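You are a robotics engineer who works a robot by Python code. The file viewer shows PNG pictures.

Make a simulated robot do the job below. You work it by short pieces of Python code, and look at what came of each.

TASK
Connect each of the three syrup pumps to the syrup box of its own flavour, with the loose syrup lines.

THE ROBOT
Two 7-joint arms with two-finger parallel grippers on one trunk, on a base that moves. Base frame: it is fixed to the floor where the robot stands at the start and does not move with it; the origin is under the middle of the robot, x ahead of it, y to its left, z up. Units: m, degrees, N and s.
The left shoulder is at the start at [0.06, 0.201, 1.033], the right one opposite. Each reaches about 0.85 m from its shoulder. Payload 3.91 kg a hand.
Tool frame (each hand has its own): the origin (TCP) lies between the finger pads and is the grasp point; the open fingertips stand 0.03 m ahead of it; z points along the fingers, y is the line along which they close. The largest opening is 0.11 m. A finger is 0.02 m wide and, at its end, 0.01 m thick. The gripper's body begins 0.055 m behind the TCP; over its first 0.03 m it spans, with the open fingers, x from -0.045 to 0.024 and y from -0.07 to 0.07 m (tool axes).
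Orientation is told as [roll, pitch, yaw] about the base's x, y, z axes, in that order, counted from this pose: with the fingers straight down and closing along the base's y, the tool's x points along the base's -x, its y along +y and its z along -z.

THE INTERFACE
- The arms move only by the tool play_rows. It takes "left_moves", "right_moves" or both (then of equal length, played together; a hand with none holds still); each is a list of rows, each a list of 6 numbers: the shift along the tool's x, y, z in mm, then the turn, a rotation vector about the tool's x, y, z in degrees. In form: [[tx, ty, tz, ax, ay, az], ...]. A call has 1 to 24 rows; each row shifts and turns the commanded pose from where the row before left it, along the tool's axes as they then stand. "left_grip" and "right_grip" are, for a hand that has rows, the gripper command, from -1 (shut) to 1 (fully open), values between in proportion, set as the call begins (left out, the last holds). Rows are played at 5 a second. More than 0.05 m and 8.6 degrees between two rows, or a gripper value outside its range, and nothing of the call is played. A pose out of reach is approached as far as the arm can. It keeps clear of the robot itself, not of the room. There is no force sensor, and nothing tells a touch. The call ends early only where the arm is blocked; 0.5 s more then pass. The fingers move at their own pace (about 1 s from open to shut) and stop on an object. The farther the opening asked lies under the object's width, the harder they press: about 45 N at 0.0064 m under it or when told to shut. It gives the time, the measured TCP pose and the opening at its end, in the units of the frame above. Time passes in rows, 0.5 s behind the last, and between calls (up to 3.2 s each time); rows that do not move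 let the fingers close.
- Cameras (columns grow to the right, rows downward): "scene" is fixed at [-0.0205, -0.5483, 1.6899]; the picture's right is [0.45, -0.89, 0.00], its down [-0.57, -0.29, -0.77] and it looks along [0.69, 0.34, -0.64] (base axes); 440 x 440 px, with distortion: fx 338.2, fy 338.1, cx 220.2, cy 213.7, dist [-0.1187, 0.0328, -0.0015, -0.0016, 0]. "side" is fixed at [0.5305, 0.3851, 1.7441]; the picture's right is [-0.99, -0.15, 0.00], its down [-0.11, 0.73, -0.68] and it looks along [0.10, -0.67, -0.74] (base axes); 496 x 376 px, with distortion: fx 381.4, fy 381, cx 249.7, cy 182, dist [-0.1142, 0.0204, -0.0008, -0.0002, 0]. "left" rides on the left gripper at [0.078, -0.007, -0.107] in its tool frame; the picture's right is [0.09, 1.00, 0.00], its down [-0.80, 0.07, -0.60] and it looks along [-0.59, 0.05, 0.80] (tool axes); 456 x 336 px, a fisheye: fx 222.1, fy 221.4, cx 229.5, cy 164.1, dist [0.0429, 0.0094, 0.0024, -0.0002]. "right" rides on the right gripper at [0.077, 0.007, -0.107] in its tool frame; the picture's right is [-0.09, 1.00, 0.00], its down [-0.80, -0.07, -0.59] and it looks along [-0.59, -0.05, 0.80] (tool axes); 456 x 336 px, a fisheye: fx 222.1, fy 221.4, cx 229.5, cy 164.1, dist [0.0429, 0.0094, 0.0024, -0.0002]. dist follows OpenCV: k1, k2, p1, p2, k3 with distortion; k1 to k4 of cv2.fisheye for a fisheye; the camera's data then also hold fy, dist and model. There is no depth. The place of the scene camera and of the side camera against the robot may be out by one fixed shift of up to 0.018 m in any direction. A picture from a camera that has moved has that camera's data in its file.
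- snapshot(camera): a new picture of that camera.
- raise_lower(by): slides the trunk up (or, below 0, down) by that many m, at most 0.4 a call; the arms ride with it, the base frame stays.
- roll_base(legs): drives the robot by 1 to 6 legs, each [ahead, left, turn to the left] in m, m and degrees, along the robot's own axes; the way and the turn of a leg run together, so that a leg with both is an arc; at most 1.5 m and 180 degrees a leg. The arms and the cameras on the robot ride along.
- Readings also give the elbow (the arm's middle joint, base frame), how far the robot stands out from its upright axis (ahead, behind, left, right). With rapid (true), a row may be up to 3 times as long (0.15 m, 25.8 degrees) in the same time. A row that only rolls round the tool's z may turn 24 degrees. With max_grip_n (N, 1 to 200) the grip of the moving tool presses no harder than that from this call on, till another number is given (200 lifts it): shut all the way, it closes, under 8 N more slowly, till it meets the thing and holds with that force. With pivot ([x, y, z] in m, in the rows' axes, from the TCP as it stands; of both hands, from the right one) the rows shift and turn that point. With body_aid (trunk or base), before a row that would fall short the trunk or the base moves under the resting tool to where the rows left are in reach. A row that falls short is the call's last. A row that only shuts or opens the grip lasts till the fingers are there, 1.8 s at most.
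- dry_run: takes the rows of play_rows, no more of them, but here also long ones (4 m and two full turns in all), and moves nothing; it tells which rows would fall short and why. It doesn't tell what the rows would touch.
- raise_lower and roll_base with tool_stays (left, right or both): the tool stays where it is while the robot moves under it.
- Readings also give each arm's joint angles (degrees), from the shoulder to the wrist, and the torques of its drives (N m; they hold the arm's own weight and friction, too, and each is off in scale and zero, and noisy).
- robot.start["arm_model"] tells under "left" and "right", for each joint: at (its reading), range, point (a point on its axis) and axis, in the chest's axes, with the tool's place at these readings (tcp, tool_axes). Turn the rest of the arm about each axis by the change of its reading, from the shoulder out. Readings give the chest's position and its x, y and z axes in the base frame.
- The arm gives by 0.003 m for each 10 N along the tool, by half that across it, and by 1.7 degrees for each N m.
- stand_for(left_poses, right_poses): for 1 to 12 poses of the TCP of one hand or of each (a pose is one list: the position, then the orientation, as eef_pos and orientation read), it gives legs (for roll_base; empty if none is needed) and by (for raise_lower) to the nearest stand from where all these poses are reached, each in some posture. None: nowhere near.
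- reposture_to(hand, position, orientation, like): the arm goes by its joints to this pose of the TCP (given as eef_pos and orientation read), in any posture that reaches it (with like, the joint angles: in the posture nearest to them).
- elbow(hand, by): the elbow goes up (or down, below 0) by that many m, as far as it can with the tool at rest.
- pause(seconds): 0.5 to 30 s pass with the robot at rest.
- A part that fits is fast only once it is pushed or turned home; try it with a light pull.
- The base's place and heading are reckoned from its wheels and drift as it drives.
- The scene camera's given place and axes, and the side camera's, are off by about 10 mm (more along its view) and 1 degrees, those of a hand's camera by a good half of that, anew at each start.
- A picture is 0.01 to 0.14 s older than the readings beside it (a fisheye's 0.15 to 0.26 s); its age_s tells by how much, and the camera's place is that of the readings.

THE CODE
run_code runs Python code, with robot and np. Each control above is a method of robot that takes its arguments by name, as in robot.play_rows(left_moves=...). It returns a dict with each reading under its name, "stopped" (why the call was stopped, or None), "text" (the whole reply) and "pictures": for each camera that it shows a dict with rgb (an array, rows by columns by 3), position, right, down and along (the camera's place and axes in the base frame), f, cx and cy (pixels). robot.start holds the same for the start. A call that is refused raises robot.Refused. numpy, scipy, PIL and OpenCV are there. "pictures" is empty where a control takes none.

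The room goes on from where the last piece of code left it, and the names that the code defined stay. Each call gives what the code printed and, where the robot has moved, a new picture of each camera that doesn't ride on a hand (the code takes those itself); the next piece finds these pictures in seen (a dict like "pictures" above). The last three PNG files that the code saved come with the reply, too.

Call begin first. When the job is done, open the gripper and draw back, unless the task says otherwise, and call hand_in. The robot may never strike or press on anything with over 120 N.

Request:
begin()

```text
The code runs in /workdir/runs/start0.
time: 0.0
left_eef_pos: [0.3768, 0.0356, 1.2432]
left_orientation: [-0.1, 0.2, 0.0]
left_grip_width: 0.1102
left_joint angles: [-42.1, 21.0, 2.0, 65.4, -15.7, 107.2, 41.2]
left_joint torques: [-4.41, -6.1, 1.59, -6.12, 0.03, -0.04, -0.02]
left_elbow: [0.1499, 0.2351, 1.3603]
right_eef_pos: [0.3497, -0.2755, 1.2779]
right_orientation: [0.1, 0.0, 0.0]
right_grip_width: 0.1099
right_joint angles: [-7.0, 1.6, 10.0, 67.6, -21.6, 115.2, 8.5]
right_joint torques: [-1.49, -5.03, 1.2, -4.81, 0.0, 0.01, 0.03]
right_elbow: [0.0715, -0.3154, 1.3504]
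trunk travel left (down, up): [-0.477, 0.113]
robot x, y, heading: [0.0038, 0.0016, -0.2]
stands out: [0.428, 0.287, 0.312, 0.386]
chest position: [0.0014, 0.0001, 1.0321]
chest axes: [[1.0, 0.0, -0.0012], [0.0, 1.0, 0.0006], [0.0012, -0.0006, 1.0]]
at 0 s; pictures: scene, side
```

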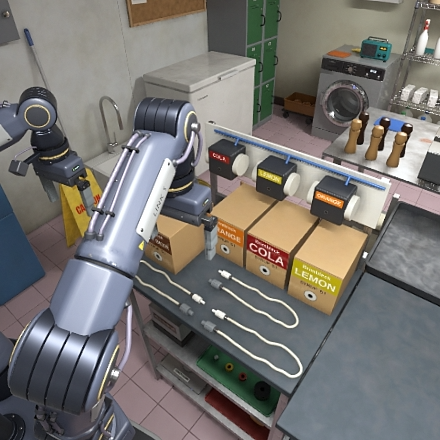

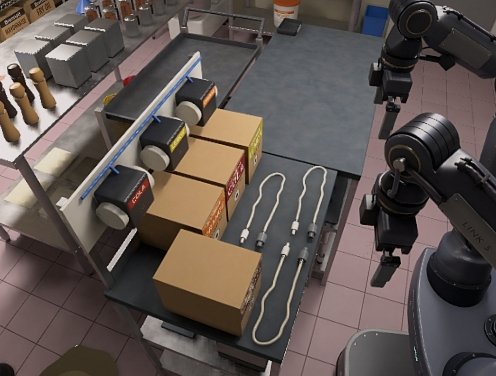

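```python
from PIL import Image
import cv2, json
print(robot.start.keys())
print(robot.start['arm_model'])
def save(p,name,s=2,crop=None):
    im=p['rgb'] if isinstance(p,dict) else p
    if crop: im=im[crop[1]:crop[3],crop[0]:crop[2]]
    im=cv2.resize(im,None,fx=s,fy=s,interpolation=cv2.INTER_CUBIC)
    Image.fromarray(im).save(name+'.png')
L=robot.snapshot(camera='left'); R=robot.snapshot(camera='right')
print(L.keys())
L=L['pictures']['left']; R=R['pictures']['right']
print({k:v for k,v in L.items() if k!='rgb'})
save(L,'l'); save(R,'r')
save(robot.start['pictures']['scene'],'sc',4,(120,110,400,400))
```

```text
dict_keys(['stopped', 'text', 'time', 'left_eef_pos', 'left_orientation', 'left_grip_width', 'left_joint angles', 'left_joint torques', 'left_elbow', 'right_eef_pos', 'right_orientation', 'right_grip_width', 'right_joint angles', 'right_joint torques', 'right_elbow', 'trunk travel left (down, up)', 'robot x, y, heading', 'stands out', 'chest position', 'chest axes', 'pictures', 'arm_model'])
{'left': {'at': [-42.14, 21.04, 2.02, 65.43, -15.71, 107.19, 41.24], 'range': [[-129.0, 129.0], [-84.0, 118.0], [-147.0, 147.0], [2.0, 152.0], [-164.0, 164.0], [-115.0, 115.0], [-172.0, 172.0]], 'point': [[0.0589, 0.1467, -0.151], [0.0587, 0.202, 0.0002], [0.0856, 0.2115, 0.0975], [0.1483, 0.2339, 0.3245], [0.2199, 0.171, 0.3542], [0.3722, 0.0374, 0.4172], [0.3723, 0.0374, 0.3472]], 'axis': [[-0.0012, 0.3434, 0.9392], [0.6713, 0.6964, -0.2538], [-0.265, -0.0943, -0.9596], [0.6952, 0.6709, -0.2579], [-0.7179, 0.6297, -0.297], [0.6593, 0.7519, 0.0006], [-0.0015, 0.0005, 1.0]], 'slides': [False, False, False, False, False, False, False], 'tcp': [0.3726, 0.0373, 0.2122], 'tool_axes': [[-1.0, 0.0, -0.0015], [0.0, 1.0, -0.0005], [0.0015, -0.0005, -1.0]]}, 'right': {'at': [-6.97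, 1.65, 10.0, 67.58, -21.56, 115.17, 8.46], 'range': [[-129.0, 129.0], [-84.0, 118.0], [-147.0, 147.0], [2.0, 152.0], [-164.0, 164.0], [-115.0, 115.0], [-172.0, 172.0]], 'point': [[0.0589, -0.1457, -0.1508], [0.0587, -0.2008, 0.0004], [0.0615, -0.2352, 0.0958], [0.068, -0.3154, 0.3183], [0.1572, -0.3021, 0.3609], [0.3469, -0.2739, 0.4516], [0.3471, -0.2739, 0.3816]], 'axis': [[0.0012, 0.3424, -0.9396], [-0.1217, 0.9326, 0.3397], [0.0274, -0.339, 0.9404], [-0.2922, 0.897, 0.3318], [0.8942, 0.1331, 0.4275], [-0.1471, 0.9891, -0.0004], [0.0024, -0.0001, -1.0]], 'slides': [False, False, False, False, False, False, False], 'tcp': [0.3474, -0.2739, 0.2466], 'tool_axes': [[-1.0, 0.0, -0.0024], [0.0, 1.0, -0.0001], [0.0024, -0.0001, -1.0]]}}
dict_keys(['stopped', 'text', 'taken', 'pictures'])
{'position': array([0.2982, 0.0283, 1.3512]), 'right': array([-8.810e-02,  9.961e-01,  5.000e-04]), 'down': array([0.8007, 0.0706, 0.595 ]), 'along': array([ 0.5926,  0.0529, -0.8037]), 'f': 222.1, 'cx': 229.5, 'cy': 164.1, 'fy': 221.4, 'dist': array([ 0.0429,  0.0094,  0.0024, -0.0002]), 'model': 'fisheye', 'age_s': 0.231}
at 0 s; pictures: l.png, r.png, sc.png
```

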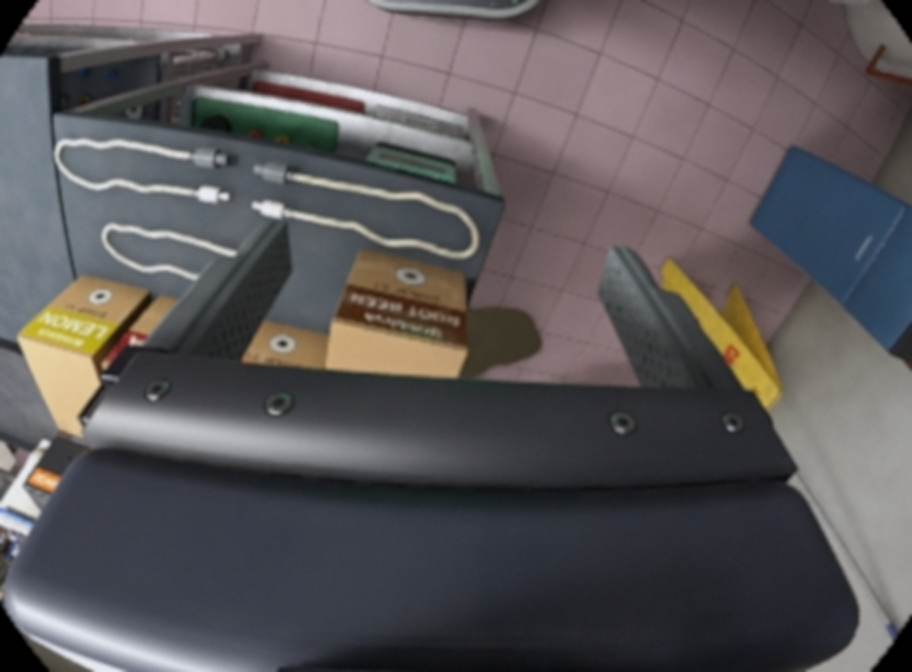

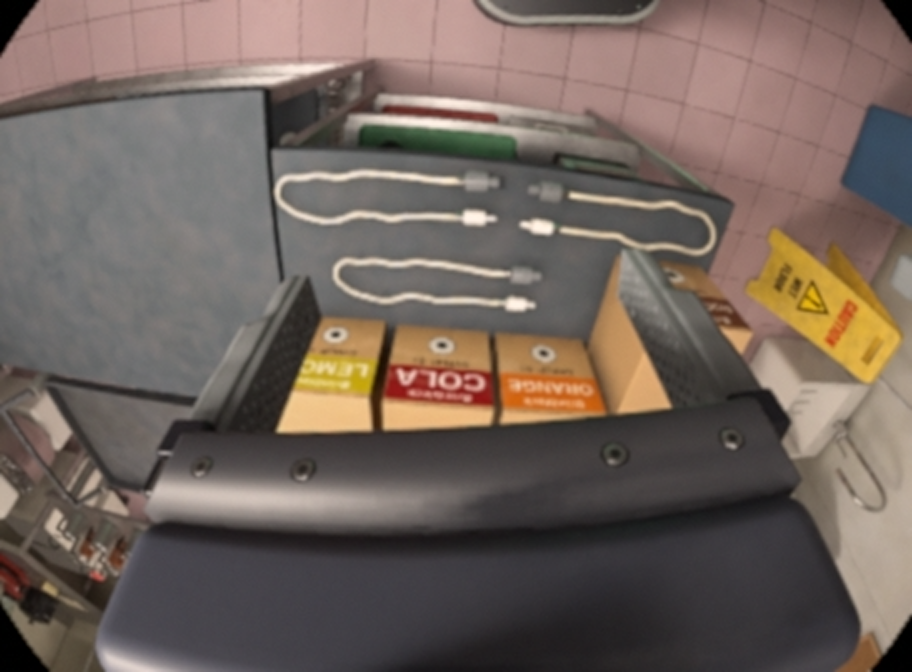

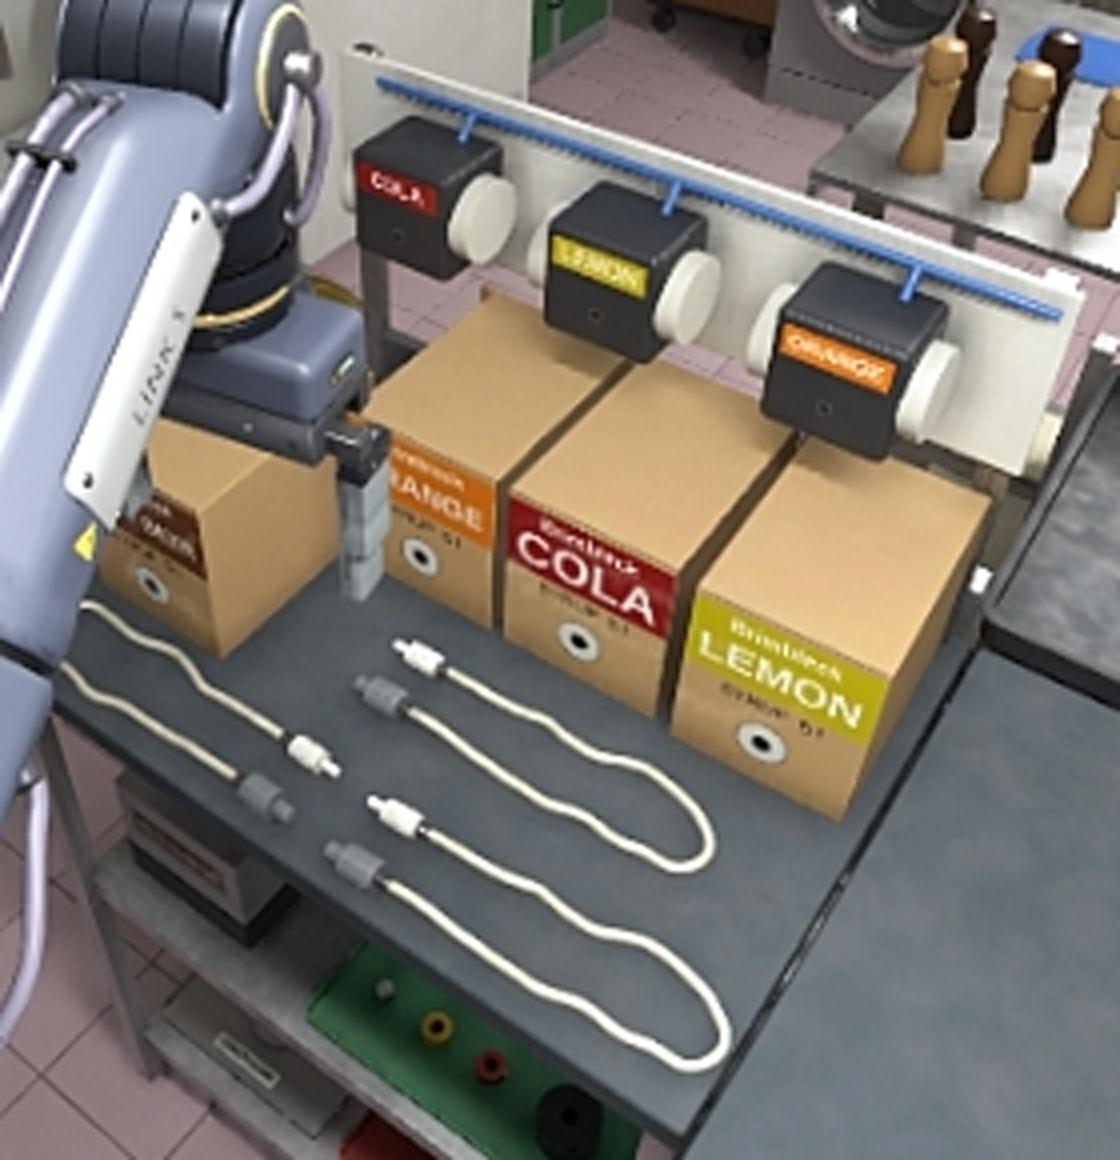

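```python
from scipy.spatial.transform import Rotation as Rot
from scipy.optimize import least_squares
np.set_printoptions(precision=4,suppress=True,linewidth=150)
S0=robot.start['pictures']['scene']; D0=robot.start['pictures']['side']; L0=L; R0=R
print({k:v for k,v in S0.items() if k!='rgb'}); print({k:v for k,v in D0.items() if k!='rgb'})
def Kof(p): return np.array([[p['f'],0,p['cx']],[0,p.get('fy',p['f']),p['cy']],[0,0,1.]])
def Rc(p): return np.array([p['right'],p['down'],p['along']]).T
def ray(p,uv):
    uv=np.array(uv,float).reshape(-1,1,2)
    if p.get('model')=='fisheye': n=cv2.fisheye.undistortPoints(uv,Kof(p),np.array(p['dist'],float))
    else: n=cv2.undistortPoints(uv,Kof(p),np.array(p['dist'],float))
    d=Rc(p)@np.array([n[0,0,0],n[0,0,1],1.]); return np.array(p['position']),d/np.linalg.norm(d)
def proj(p,X):
    X=np.array(X,float).reshape(-1,3); c=(X-np.array(p['position']))@Rc(p)
    if p.get('model')=='fisheye':
        r=np.hypot(c[:,0],c[:,1]); th=np.arctan2(r,c[:,2]); k=p['dist']
        td=th*(1+k[0]*th**2+k[1]*th**4+k[2]*th**6+k[3]*th**8); r=np.maximum(r,1e-9)
        u=np.stack([p['f']*td*c[:,0]/r+p['cx'],p['fy']*td*c[:,1]/r+p['cy']],1)
    else: u=cv2.projectPoints(c.reshape(-1,1,3),np.zeros(3),np.zeros(3),Kof(p),np.array(p['dist'],float))[0].reshape(-1,2)
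    return u[0] if len(u)==1 else u
def tri(obs):
    A=np.zeros((3,3));b=np.zeros(3)
    for p,uv in obs:
        o,d=ray(p,uv); M=np.eye(3)-np.outer(d,d); A+=M;b+=M@o
    X=np.linalg.solve(A,b)
    return X,[np.round(proj(p,X)-np.array(uv),1).tolist() for p,uv in obs]
def onz(p,uv,z):
    o,d=ray(p,uv); return o+d*(z-o[2])/d[2]
def onplane(p,uv,P,n):
    o,d=ray(p,uv); return o+d*np.dot(np.array(P)-o,n)/np.dot(d,n)
save(D0,'sd',4,(60,40,360,370))
save(R0,'r',4,(120,60,380,230))
```

```text
{'position': array([-0.0205, -0.5483,  1.6899]), 'right': array([ 0.4475, -0.8943,  0.    ]), 'down': array([-0.5741, -0.2873, -0.7667]), 'along': array([ 0.6857,  0.3431, -0.642 ]), 'f': 338.2, 'cx': 220.2, 'cy': 213.7, 'fy': 338.1, 'dist': array([-0.1187,  0.0328, -0.0015, -0.0016,  0.    ]), 'model': 'radial', 'age_s': 0.071}
{'position': array([0.5305, 0.3851, 1.7441]), 'right': array([-0.9893, -0.1456,  0.    ]), 'down': array([-0.1073,  0.7291, -0.6759]), 'along': array([ 0.0984, -0.6687, -0.737 ]), 'f': 381.4, 'cx': 249.7, 'cy': 182.0, 'fy': 381.0, 'dist': array([-0.1142,  0.0204, -0.0008, -0.0002,  0.    ]), 'model': 'radial', 'age_s': 0.084}
at 0 s; pictures: sd.png, r.png
```

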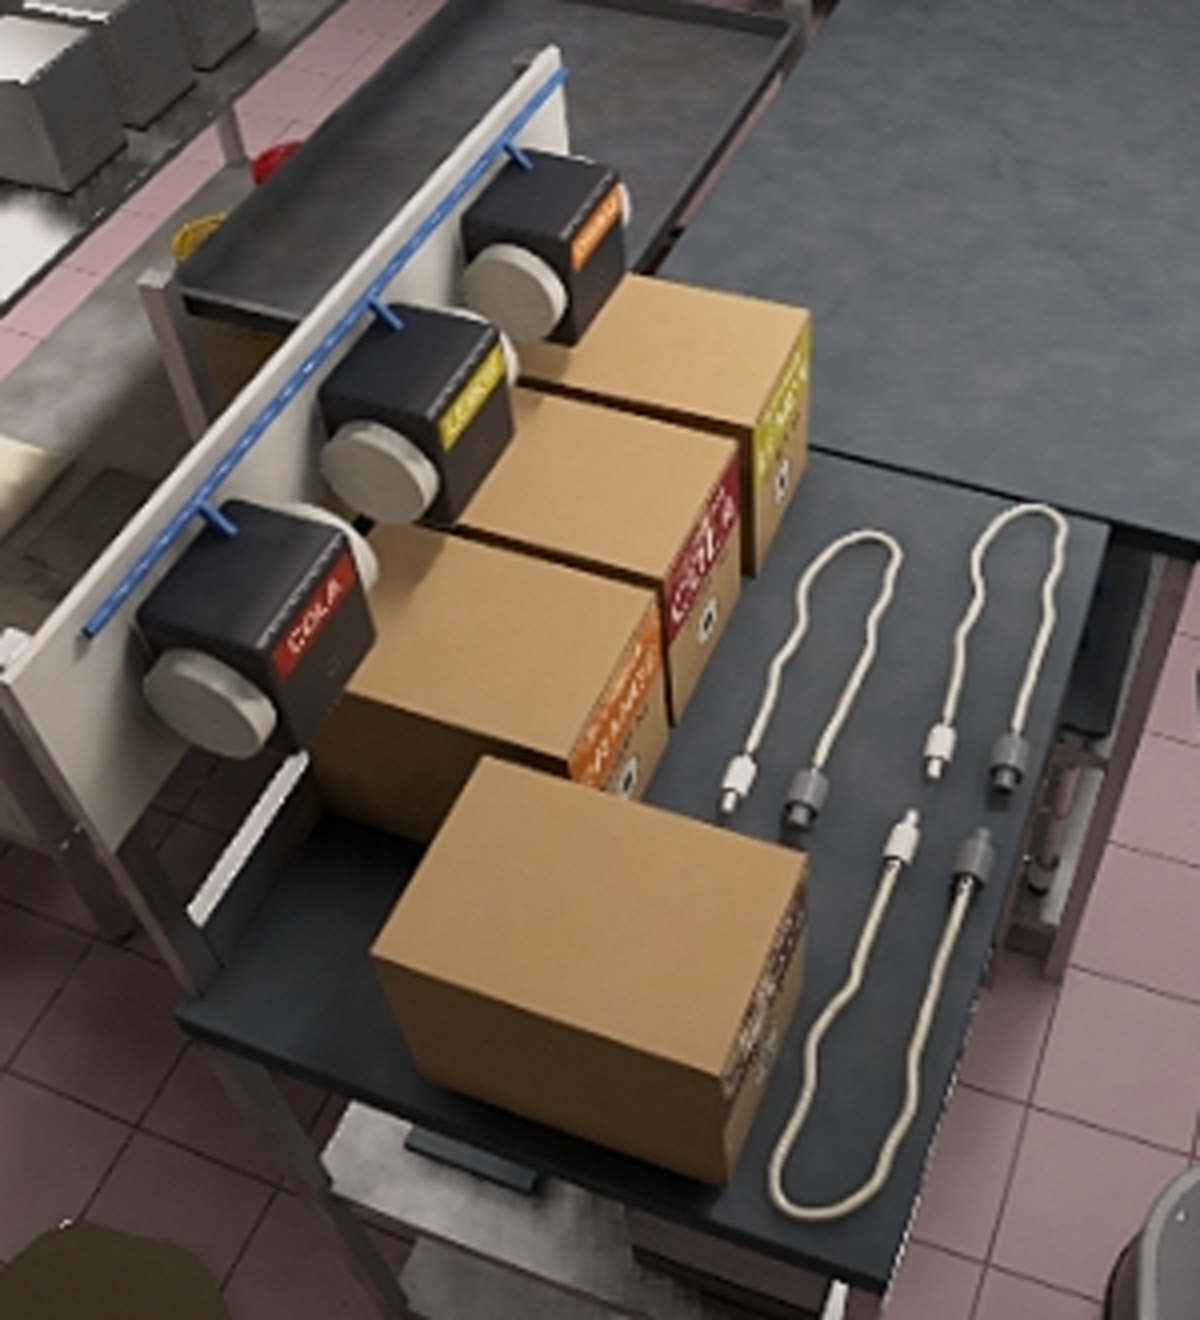

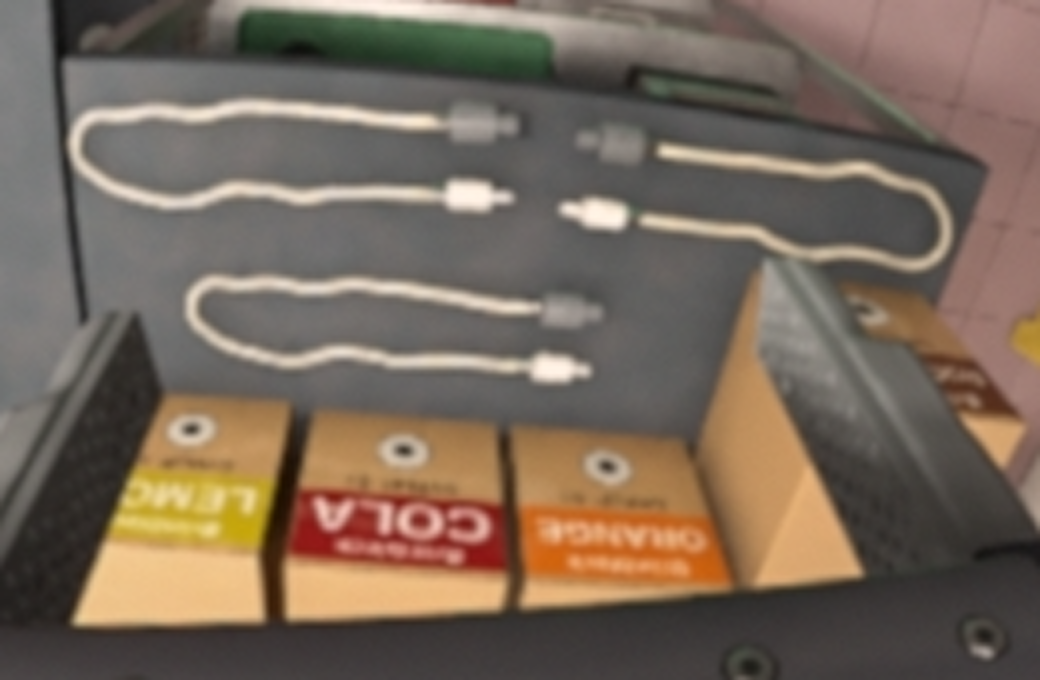

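```python
def cs(u,v,s=4,o=(120,110)): return ((u+.5)/s-.5+o[0],(v+.5)/s-.5+o[1])
sc=lambda u,v:(S0,cs(u,v)); sd=lambda u,v:(D0,cs(u,v,4,(60,40))); rr=lambda u,v:(R0,cs(u,v,4,(120,60))); ll=lambda u,v:(L0,cs(u,v,2,(0,0)))
pts={'bLemon':[sc(761,743),sd(783,481),rr(191,429),ll(99,296)],
'bCola':[sc(578,641),sd(708,622),rr(404,451)],
'bOrange':[sc(421,556),sd(628,779),rr(607,466),ll(283,343)],
'pCola':[sc(399,235),sd(333,665)],'pLemon':[sc(595,315),sd(481,447)],'pOrange':[sc(825,408),sd(602,274)],
'A_w':[sc(422,656),sd(740,773),rr(552,369)],'A_g':[sc(385,695),sd(806,790),rr(563,311)],
'B_w':[sc(401,817),sd(940,743),rr(469,195),ll(210,194)],'B_g':[sc(357,864),sd(1010,752),rr(473,122),ll(207,157)],
'C_w':[sc(308,753),sd(902,843),rr(605,214),ll(272,209)],'C_g':[sc(260,795),sd(974,860),rr(622,144),ll(275,172)],
'lemonTR':[sc(893,672),sd(808,311)],'lemonTL':[sc(697,594),sd(750,429),rr(263,549)],'colaTL':[sc(510,492),sd(665,578),rr(505,572)],'orangeTR':[sc(497,486),sd(657,591),rr(522,576)],
'lemonBR':[sc(842,820),rr(168,395)],'tableFR':[sc(680,1135),sd(1108,522),rr(65,58)],'rootTR':[sc(194,495),sd(806,855)],'rootBR':[sc(222,656),rr(768,262)],
'pColaTL':[sc(356,155),sd(268,650)],'pOrTR':[sc(897,358),sd(620,175)],
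'A_loop':[sc(700,860),sd(880,535),rr(195,300)],'B_loop':[sc(722,1050),sd(1045,510),rr(78,140)],
}
M={}
for k,o in pts.items():
    X,e=tri(o);M[k]=X;print(k,X,e)
```

```text
bLemon [ 0.6445 -0.507   0.8654] [[-2.9, -2.3], [-0.5, 1.2], [-6.0, -1.1], [1.4, 0.7]]
bCola [ 0.6799 -0.346   0.8653] [[-2.6, -2.6], [-0.6, 1.7], [-5.0, -1.0]]
bOrange [ 0.7062 -0.1937  0.8687] [[-2.3, -2.4], [0.7, 2.2], [-4.9, -0.9], [0.0, 1.0]]
pCola [ 0.8474 -0.1116  1.0767] [[0.2, -0.2], [0.3, 0.3]]
pLemon [ 0.8126 -0.2998  1.0765] [[0.1, -0.2], [0.2, 0.2]]
pOrange [ 0.7751 -0.4891  1.0793] [[-0.1, 0.1], [-0.0, -0.1]]
A_w [ 0.6349 -0.2313  0.8373] [[-2.0, -3.2], [0.4, 2.2], [-4.9, -0.9]]
A_g [ 0.5857 -0.2228  0.8379] [[-1.9, -3.4], [0.5, 2.3], [-5.2, -1.0]]
B_w [ 0.4936 -0.2837  0.8301] [[-1.9, -3.4], [0.6, 2.2], [-5.9, -1.7], [0.5, 1.1]]
B_g [ 0.4412 -0.2765  0.8366] [[-1.4, -3.6], [1.1, 2.7], [-5.8, -1.6], [0.3, 1.3]]
C_w [ 0.5129 -0.1935  0.8324] [[-1.9, -3.6], [1.1, 2.0], [-5.9, -1.8], [0.7, 1.0]]
C_g [ 0.4615 -0.1828  0.8371] [[-1.5, -4.0], [1.4, 2.3], [-6.1, -2.0], [0.6, 1.2]]
lemonTR [ 0.6359 -0.5869  0.9873] [[-0.4, 0.4], [-0.3, -0.4]]
lemonTL [ 0.6614 -0.4339  0.9819] [[-2.9, -3.1], [-0.9, 2.5], [-6.4, -1.0]]
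colaTL [ 0.6916 -0.2759  0.9884] [[-2.4, -2.3], [0.1, 2.2], [-5.0, -0.1]]
orangeTR [ 0.6948 -0.2644  0.9884] [[-2.1, -2.6], [0.1, 2.0], [-4.8, -0.6]]
lemonBR [ 0.7696 -0.6002  0.6375] [[-0.1, 0.1], [-0.0, 0.1]]
tableFR [ 0.3694 -0.5477  0.8077] [[-1.8, -3.5], [-0.7, 3.1], [-6.1, -0.9]]
rootTR [ 0.5713 -0.0786  0.9947] [[0.4, -0.3], [0.5, 0.4]]
rootBR [ 0.6532 -0.0048  0.6751] [[-2.7, 0.8], [-2.0, 2.0]]
pColaTL [ 0.8542 -0.0688  1.1394] [[0.3, -0.3], [0.5, 0.6]]
pOrTR [ 0.7668 -0.5271  1.1414] [[-0.5, 0.6], [-0.4, -0.7]]
A_loop [ 0.5613 -0.4938  0.8197] [[-2.6, -3.2], [-0.7, 2.8], [-6.1, -0.7]]
B_loop [ 0.4277 -0.5518  0.8139] [[-3.4, -2.3], [-1.7, 2.2], [-6.2, -0.7]]
at 0 s; pictures: none, as the robot has not moved
```

```python
RB=np.diag([-1.,1,-1])
def Rof(o): return Rot.from_euler('xyz',o,degrees=True).as_matrix()@RB
def oof(Rm): return Rot.from_matrix(Rm@RB.T).as_euler('xyz',degrees=True)
st=dict(robot.start)
def upd(r):
    global st
    for k,v in r.items():
        if k not in('pictures',): st[k]=v
    if r.get('stopped'): print('STOPPED:',r['stopped'])
    return r
def pose(h): return np.array(st[h+'_eef_pos'],float),Rof(st[h+'_orientation'])
def mkrows(p0,R0_,p1,R1,mm=30,deg=6,n=None):
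    rv=Rot.from_matrix(R0_.T@R1).as_rotvec()
    if n is None: n=int(max(1,np.ceil(np.linalg.norm(p1-p0)*1000/mm),np.ceil(np.degrees(np.linalg.norm(rv))/deg)))
    rows=[];Rk=R0_.copy();dR=Rot.from_rotvec(rv/n).as_matrix()
    for i in range(n):
        rows.append(list(map(float,np.r_[Rk.T@(p1-p0)/n*1000,np.degrees(rv/n)])));Rk=Rk@dR
    return rows
def show(h):
    print(h,'pos',np.array(st[h+'_eef_pos']),'ori',st[h+'_orientation'],'w',st[h+'_grip_width'],'q',st[h+'_joint angles'],'el',st[h+'_elbow'],'t',st['time'])
def dry(h,poses):
    p,Rm=pose(h);rows=[]
    for P,O in poses:
        O=Rof(O) if np.ndim(O)==1 else O
        rows+=mkrows(p,Rm,np.array(P,float),O,n=1);p,Rm=np.array(P,float),O
    r=robot.dry_run(**{h+'_moves':rows});return r['text']
print(dry('right',[([0.5,-0.3,1.1],[0,-40,-11]),([0.64,-0.34,0.885],[0,-40,-11])]))
print(dry('right',[([0.5,-0.3,1.1],[0,-40,-11]),([0.815,-0.105,1.095],[0,-40,-11])]))
print(dry('right',[([0.5,-0.3,1.1],[0,-40,-11]),([0.745,-0.485,1.095],[0,-40,-11])]))
print(dry('right',[([0.45,-0.3,1.1],[0,-40,79]),([0.44,-0.29,0.85],[0,-40,79])]))
print(dry('right',[([0.45,-0.3,1.1],[0,-40,-11]),([0.45,-0.2,1.1],[0,-40,-101]),([0.46,-0.17,0.85],[0,-40,-101])]))
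print(dry('left',[([0.45,-0.1,1.1],[0,-40,-101]),([0.46,-0.17,0.85],[0,-40,-101])]))
print(onz(R0,cs(268,90,2,(0,0)),0.815),onz(R0,cs(275,150,2,(0,0)),0.815),onz(R0,cs(730,200,2,(0,0)),0.815),onz(R0,cs(570,24,2,(0,0)),0.25),onz(R0,cs(570,24,2,(0,0)),0.1))
```

```text
every row is in reach
right hand would fall short: row 2 (row 2: joint 4 at its end (1 is at the shoulder); short by 0.027 m and 0.0 degrees; the last pose is in reach with the trunk moved by 0.1 m; with body_aid the robot looks for a place from which the rows are in reach)
every row is in reach
every row is in reach
every row is in reach
every row is in reach
[ 0.2959 -0.5139  0.815 ] [ 0.3763 -0.5237  0.815 ] [0.4927 0.1134 0.815 ] [ 0.2428 -0.0046  0.25  ] [0.2388 0.0303 0.1   ]
at 0 s; pictures: scene, side
```

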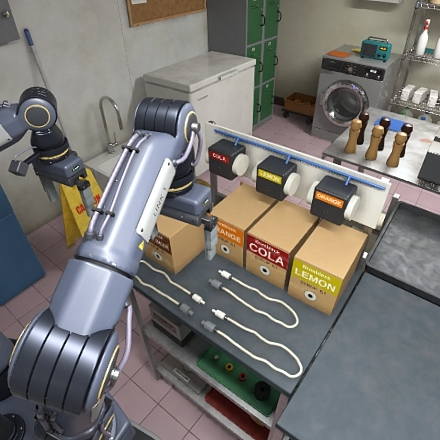

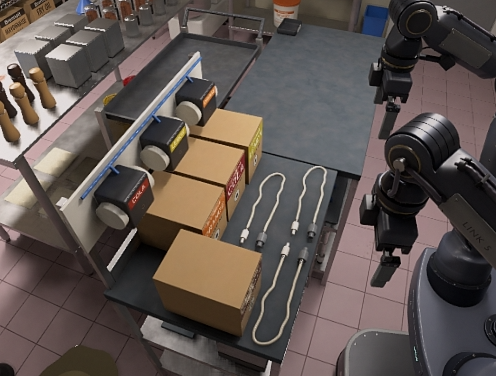

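```python
r=upd(robot.roll_base(legs=[[0.085,-0.10,0],[0,0,-11]]))
print(r['text'])
```

```text
time: 2.1
left_eef_pos: [0.4596, -0.1381, 1.2431]
left_orientation: [0.1, 0.1, -11.3]
left_grip_width: 0.1102
left_joint angles: [-42.1, 21.2, 2.0, 65.3, -15.7, 107.3, 41.2]
left_joint torques: [-4.82, -6.55, 1.62, -5.95, 0.12, -0.09, 0.02]
left_elbow: [0.274, 0.1001, 1.3588]
right_eef_pos: [0.373, -0.4389, 1.2788]
right_orientation: [0.1, 0.1, -11.4]
right_grip_width: 0.1099
right_joint angles: [-6.9, 1.7, 10.0, 67.4, -21.5, 115.3, 8.4]
right_joint torques: [-1.69, -5.61, 1.35, -4.58, -0.05, 0.08, 0.06]
right_elbow: [0.0904, -0.4209, 1.3507]
trunk travel left (down, up): [-0.477, 0.113]
robot x, y, heading: [0.0831, -0.1017, -11.4]
stands out: [0.429, 0.287, 0.312, 0.386]
chest position: [0.0844, -0.1003, 1.0325]
chest axes: [[0.9804, -0.1968, -0.0014], [0.1968, 0.9804, 0.0004], [0.0012, -0.0007, 1.0]]
at 2 s; pictures: scene, side
```

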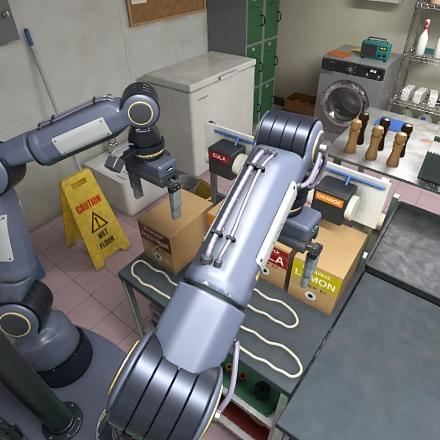

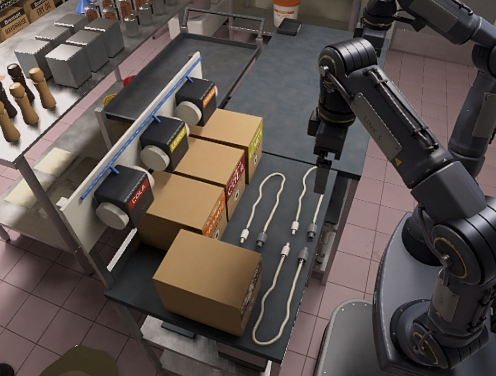

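```python
def go(h,P=None,O=None,mm=30,deg=6,grip=None,tail=0,quiet=False,**kw):
    p,Rm=pose(h)
    P=p if P is None else np.array(P,float)
    O=Rm if O is None else (Rof(O) if np.ndim(O)==1 else np.array(O))
    rows=mkrows(p,Rm,P,O,mm,deg)+[[0.]*6]*tail
    r=None
    for i in range(0,len(rows),24):
        a={h+'_moves':rows[i:i+24]}
        if grip is not None: a[h+'_grip']=grip
        r=upd(robot.play_rows(**a,**kw))
        if r.get('stopped'): break
    p2,R2=pose(h)
    if not quiet:
        print('err mm',(p2-P)*1000,'deg',np.degrees(Rot.from_matrix(R2@O.T).as_rotvec()));show(h)
    return r
PICS={}
def snap(h,name=None,s=2,crop=None,sv=True):
    p=robot.snapshot(camera=h)['pictures'][h]
    if h in('left','right'): p['tcp'],p['Rt']=pose(h)
    p['cam']=h
    if name:
        PICS[name]=p
        if sv: save(p,name,s,crop)
    return p
go('left',[0.42,0.12,1.24],[0,0,-11])
go('right',[0.48,-0.36,1.12],[0,-35,-11])
snap('right','r1')
print(st['text'])
```

```text
err mm [-0.3 -0.1  1.2] deg [ 0.0193  0.0981 -0.3   ]
left pos [0.4197 0.1199 1.2412] ori [0.0, 0.1, -11.3] w 0.1102 q [-27.9, -11.1, -8.6, 85.3, -22.1, 111.2, 12.4] el [0.1524, 0.2366, 1.3323] t 5.0
err mm [-0.7 -1.6  2.8] deg [-0.2228  0.1443  0.2281]
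right pos [ 0.4793 -0.3616  1.1228] ori [-0.3, -34.9, -10.6] w 0.1099 q [-8.9, -2.0, 13.5, 111.3, -38.5, 49.0, 35.8] el [0.0668, -0.4223, 1.3502] t 7.5
time: 7.5
left_eef_pos: [0.4196, 0.12, 1.2411]
left_orientation: [0.0, 0.1, -11.3]
left_grip_width: 0.1102
left_joint angles: [-27.9, -11.1, -8.6, 85.3, -22.1, 111.2, 12.4]
left_joint torques: [-1.87, -0.12, 2.3, -5.87, 0.01, -0.02, -0.02]
left_elbow: [0.1524, 0.2366, 1.3323]
right_eef_pos: [0.4793, -0.3616, 1.1228]
right_orientation: [-0.3, -34.9, -10.6]
right_grip_width: 0.1099
right_joint angles: [-8.9, -2.0, 13.5, 111.3, -38.5, 49.0, 35.8]
right_joint torques: [-1.14, -4.99, 1.16, -5.58, -0.16, -0.45, -0.01]
right_elbow: [0.0668, -0.4223, 1.3502]
right joints allow a turn about the tool's z of: [130.0, -200.0]
trunk travel left (down, up): [-0.477, 0.113]
robot x, y, heading: [0.0831, -0.1017, -11.3]
stands out: [0.465, 0.287, 0.415, 0.39]
chest position: [0.0833, -0.0983, 1.0338]
chest axes: [[0.9806, -0.1961, -0.0007], [0.1961, 0.9806, -0.0002], [0.0008, 0.0, 1.0]]
at 8 s; pictures: scene, side, r1.png
```

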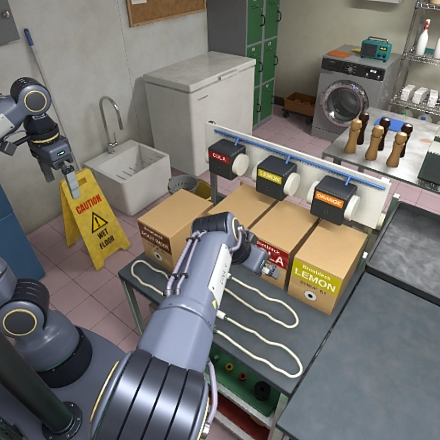

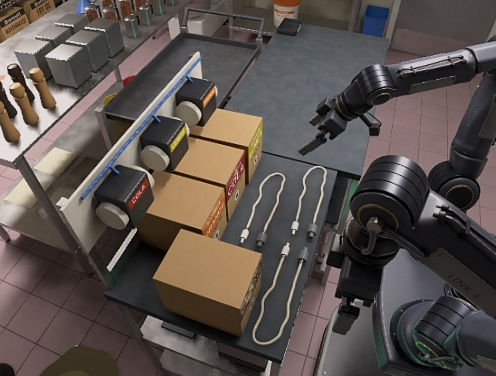

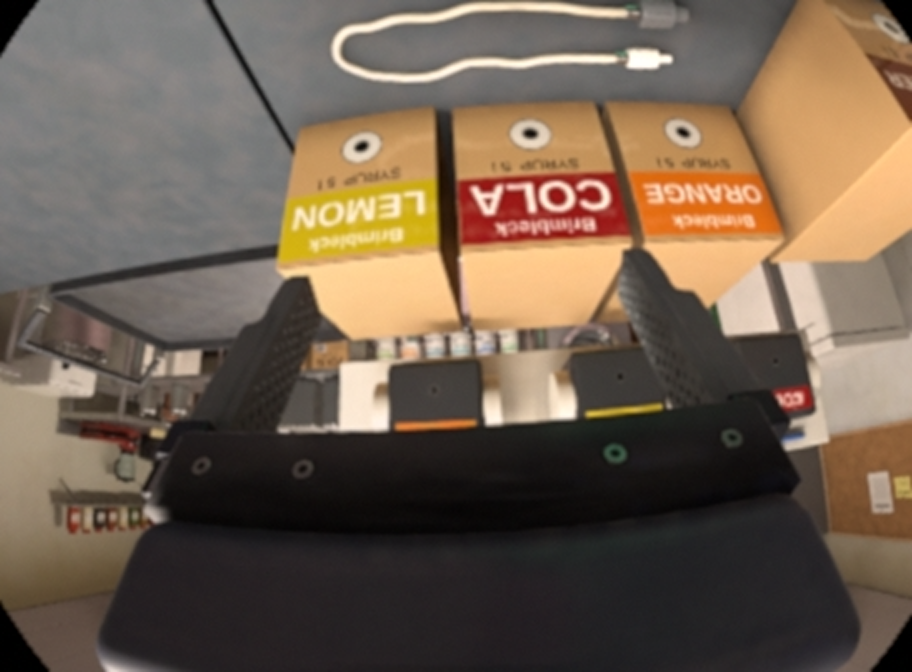

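```python
go('right',[0.66,-0.50,1.12],[0,-30,-11]); snap('right','r2')
go('right',[0.69,-0.30,1.12],[0,-30,-11]); snap('right','r3')
go('right',[0.70,-0.18,1.12],[0,-30,5]); snap('right','r4')
```

```text
err mm [-0.8  1.9 -2.6] deg [ 0.4642  0.1112 -0.3508]
right pos [ 0.6592 -0.4981  1.1174] ori [0.5, -29.8, -11.6] w 0.1099 q [2.9, 29.9, 8.4, 63.9, -27.1, 58.4, 6.6] el [0.2472, -0.4462, 1.3051] t 9.6
err mm [ 2.2 -1.5  0.7] deg [-0.3117 -0.2453 -0.0507]
right pos [ 0.6922 -0.3015  1.1207] ori [-0.3, -30.3, -10.9] w 0.1099 q [-21.0, 37.9, 4.9, 63.1, -36.4, 61.5, 31.3] el [0.2893, -0.369, 1.3051] t 11.5
err mm [-2.   2.  -3.2] deg [-0.1814  0.0844  0.0002]
right pos [ 0.698  -0.178   1.1168] ori [-0.2, -29.9, 5.1] w 0.1099 q [-27.1, 45.4, 11.7, 57.1, -36.7, 63.3, 25.2] el [0.3183, -0.3306, 1.2948] t 12.9
at 13 s; pictures: scene, side, r2.png, r3.png, r4.png
```

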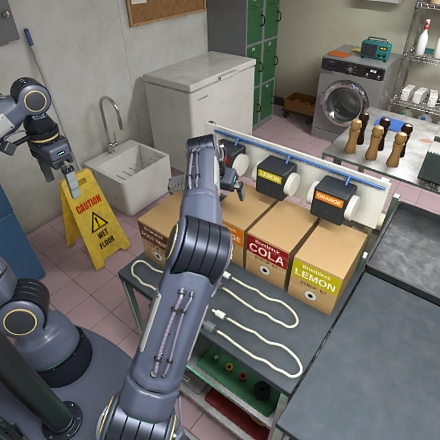

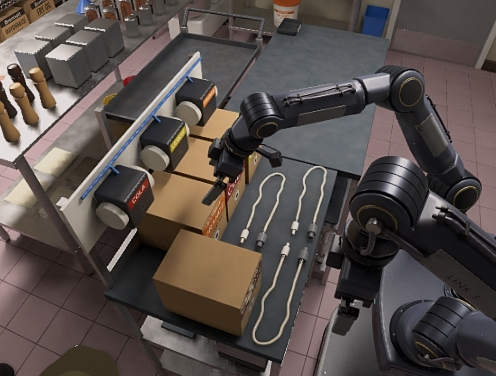

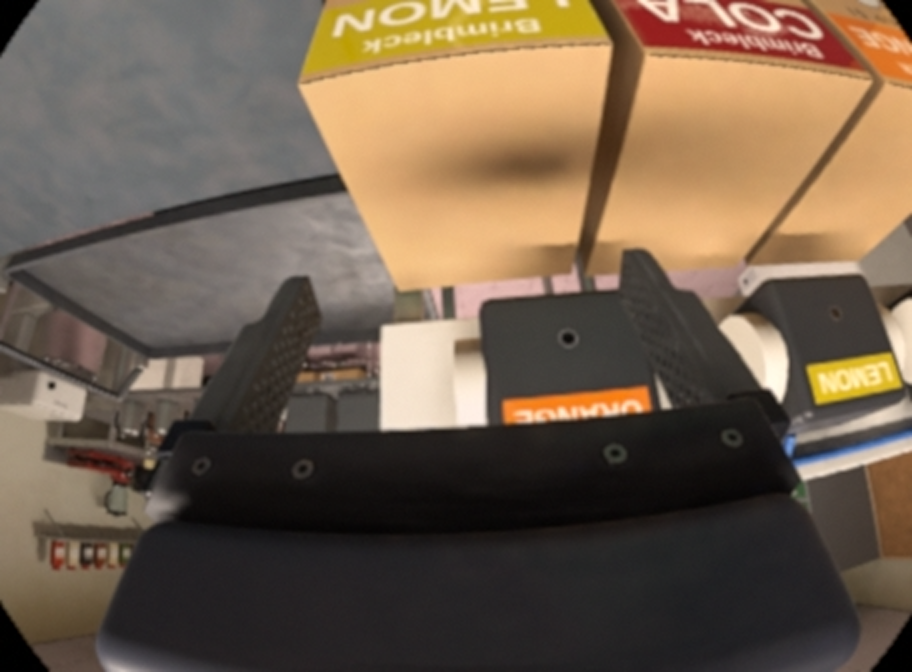

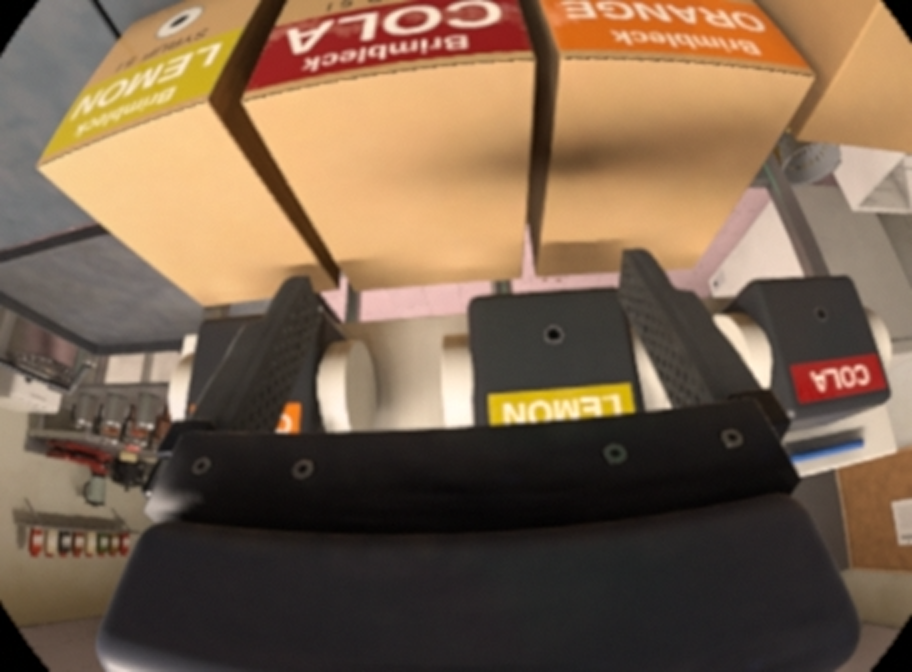

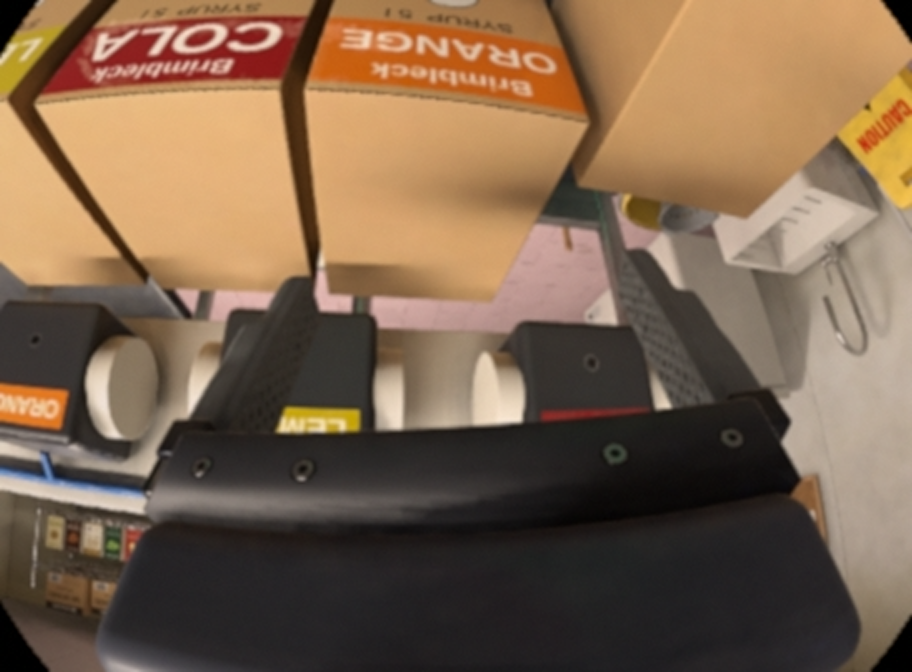

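```python
show('right')
upd(robot.pause(seconds=1)); show('right')
for i in range(3):
    upd(robot.play_rows(right_moves=[[0]*6]*2)); show('right')
for i in range(2):
    upd(robot.play_rows(right_moves=[[0,-10,0,0,0,0]])); show('right')
    upd(robot.play_rows(right_moves=[[0,10,0,0,0,0]])); show('right')
p=snap('right','r4b',sv=False); print(p['position'],PICS['r4']['position'],p['along'],PICS['r4']['along'])
print(p['Rt'].T@(p['position']-p['tcp']), p['Rt'].T@Rc(p))
for k in ['r1','r2','r3','r4']:
    p=PICS[k];print(p['Rt'].T@(p['position']-p['tcp']), (p['Rt'].T@Rc(p)).ravel())
```

```text
right pos [ 0.698  -0.178   1.1168] ori [-0.2, -29.9, 5.1] w 0.1099 q [-27.1, 45.4, 11.7, 57.1, -36.7, 63.3, 25.2] el [0.3183, -0.3306, 1.2948] t 12.9
right pos [ 0.6976 -0.1781  1.1185] ori [-0.1, -30.0, 5.1] w 0.1099 q [-27.0, 45.2, 11.7, 57.3, -36.8, 62.9, 25.2] el [0.3173, -0.3309, 1.2928] t 13.9
right pos [ 0.6976 -0.1782  1.1184] ori [-0.1, -30.0, 5.1] w 0.1099 q [-27.0, 45.2, 11.7, 57.3, -36.8, 62.9, 25.2] el [0.3173, -0.3309, 1.2928] t 14.3
right pos [ 0.6976 -0.1782  1.1184] ori [-0.1, -30.0, 5.1] w 0.1099 q [-27.0, 45.2, 11.7, 57.3, -36.8, 62.9, 25.2] el [0.3173, -0.3309, 1.2928] t 14.8
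right pos [ 0.6976 -0.1782  1.1184] ori [-0.1, -30.0, 5.1] w 0.1099 q [-27.0, 45.2, 11.7, 57.3, -36.8, 62.9, 25.2] el [0.3173, -0.3309, 1.2928] t 15.3
right pos [ 0.698  -0.1877  1.1201] ori [-0.1, -30.0, 5.1] w 0.1099 q [-26.0, 44.3, 11.8, 58.0, -36.4, 62.6, 24.2] el [0.3145, -0.3374, 1.2937] t 15.9
right pos [ 0.6986 -0.1786  1.1187] ori [-0.2, -30.0, 4.9] w 0.1099 q [-27.1, 45.2, 11.6, 57.3, -36.7, 62.9, 25.1] el [0.3153, -0.3301, 1.2941] t 16.7
right pos [ 0.6988 -0.1877  1.1192] ori [-0.2, -30.1, 5.1] w 0.1099 q [-26.0, 44.6, 11.7, 57.7, -36.3, 62.6, 24.1] el [0.3128, -0.3355, 1.2946] t 17.2
right pos [ 0.6977 -0.1802  1.1191] ori [0.0, -30.0, 5.1] w 0.1099 q [-27.0, 45.1, 11.5, 57.3, -36.5, 62.9, 25.0] el [0.3169, -0.332, 1.2936] t 17.9
[ 0.5782 -0.1836  1.1728] [ 0.5777 -0.1812  1.1711] [ 0.916   0.0276 -0.4001] [ 0.9145  0.0268 -0.4037]
[ 0.0765  0.0072 -0.1062] [[-0.0882 -0.8009 -0.5922]
 [ 0.9961 -0.0697 -0.0539]
 [ 0.0018 -0.5947  0.8039]]
[ 0.0791  0.007  -0.1066] [-0.0881 -0.8005 -0.5927  0.9961 -0.0718 -0.0512 -0.0016 -0.595   0.8037]
[ 0.0774  0.0058 -0.1063] [-0.0863 -0.7987 -0.5954  0.9962 -0.0695 -0.0511 -0.0005 -0.5976  0.8018]
[ 0.0781  0.0054 -0.1075] [-0.0879 -0.801  -0.5921  0.9961 -0.0714 -0.0513 -0.0011 -0.5943  0.8042]
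[ 0.0771  0.0071 -0.107 ] [-0.088  -0.8022 -0.5905  0.9961 -0.0712 -0.0518 -0.0005 -0.5928  0.8054]
at 18 s; pictures: scene, side
```

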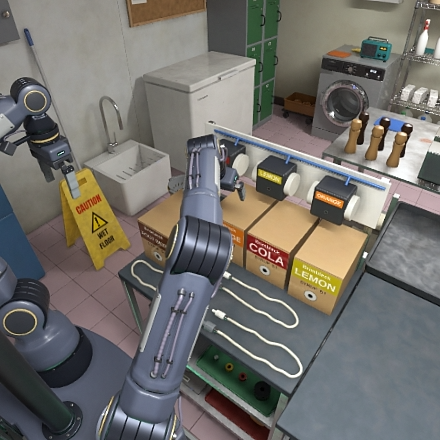

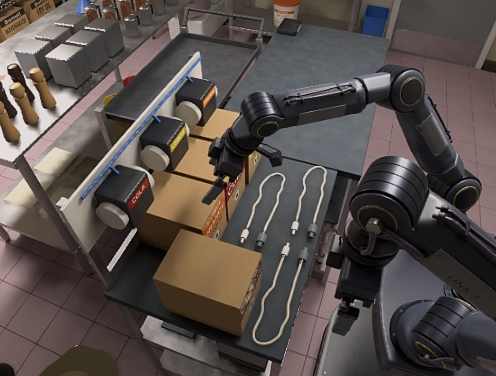

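```python
cmd={h:pose(h) for h in('left','right')}
cmd['right']=(np.array([0.698,-0.1786,1.1187]),Rof([-0.1,-30,5.05]))
def go(h,P=None,O=None,mm=30,deg=6,grip=None,tail=0,quiet=False,**kw):
    p,Rm=cmd[h]
    P=p if P is None else np.array(P,float)
    O=Rm if O is None else (Rof(O) if np.ndim(O)==1 else np.array(O))
    rows=mkrows(p,Rm,P,O,mm,deg)+[[0.]*6]*tail
    r=None
    for i in range(0,len(rows),24):
        a={h+'_moves':rows[i:i+24]}
        if grip is not None: a[h+'_grip']=grip
        r=upd(robot.play_rows(**a,**kw))
        if r.get('stopped'): break
    p2,R2=pose(h)
    cmd[h]=(P,O) if not r.get('stopped') else (p2,R2)
    if not quiet:
        print('err mm',np.round((p2-P)*1000,1),'deg',np.round(np.degrees(Rot.from_matrix(R2@O.T).as_rotvec()),2),end=' ');show(h)
    return r
def look(h,name,s=2,crop=None,sv=True,wait=0.6):
    if wait: upd(robot.pause(seconds=wait))
    return snap(h,name,s,crop,sv)
PICS['r4']=PICS.pop('r4b')
go('right',[0.55,-0.30,1.10],[0,-20,-11]); 
go('right',[0.56,-0.30,0.95],[0,-20,-11]); look('right','r5')
go('right',[0.55,-0.44,0.93],[0,-25,-11]); look('right','r6')
go('right',[0.50,-0.26,0.92],[0,0,-11]); look('right','r7')
```

```text
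err mm [ 1.4  1.1 -1.2] deg [ 0.18 -0.04  0.37] right pos [ 0.5514 -0.2989  1.0988] ori [0.2, -20.0, -10.7] w 0.1099 q [-20.8, 19.9, 6.8, 90.2, -31.8, 63.4, 35.6] el [0.1949, -0.3977, 1.3442] t 19.8
err mm [-0.8 -2.6  3. ] deg [0.11 0.08 0.43] right pos [ 0.5592 -0.3026  0.953 ] ori [0.1, -19.9, -10.6] w 0.1099 q [-17.2, 30.5, 2.0, 103.5, -41.7, 39.8, 45.8] el [0.2564, -0.3923, 1.3237] t 21.5
err mm [ 0.7 -5.  -0.5] deg [0.22 0.16 0.28] right pos [ 0.5507 -0.445   0.9295] ori [0.2, -24.8, -10.8] w 0.1099 q [2.5, 25.8, 0.4, 106.3, -40.2, 26.8, 25.9] el [0.2264, -0.4487, 1.315] t 23.6
err mm [-2.4 -1.   1.2] deg [ 0.1  -0.02  0.1 ] right pos [ 0.4976 -0.261   0.9212] ori [0.1, 0.0, -10.9] w 0.1099 q [-15.1, 35.3, 8.5, 102.5, -29.1, 54.2, 41.8] el [0.2796, -0.3954, 1.3073] t 26.2
at 27 s; pictures: scene, side, r5.png, r6.png, r7.png
```

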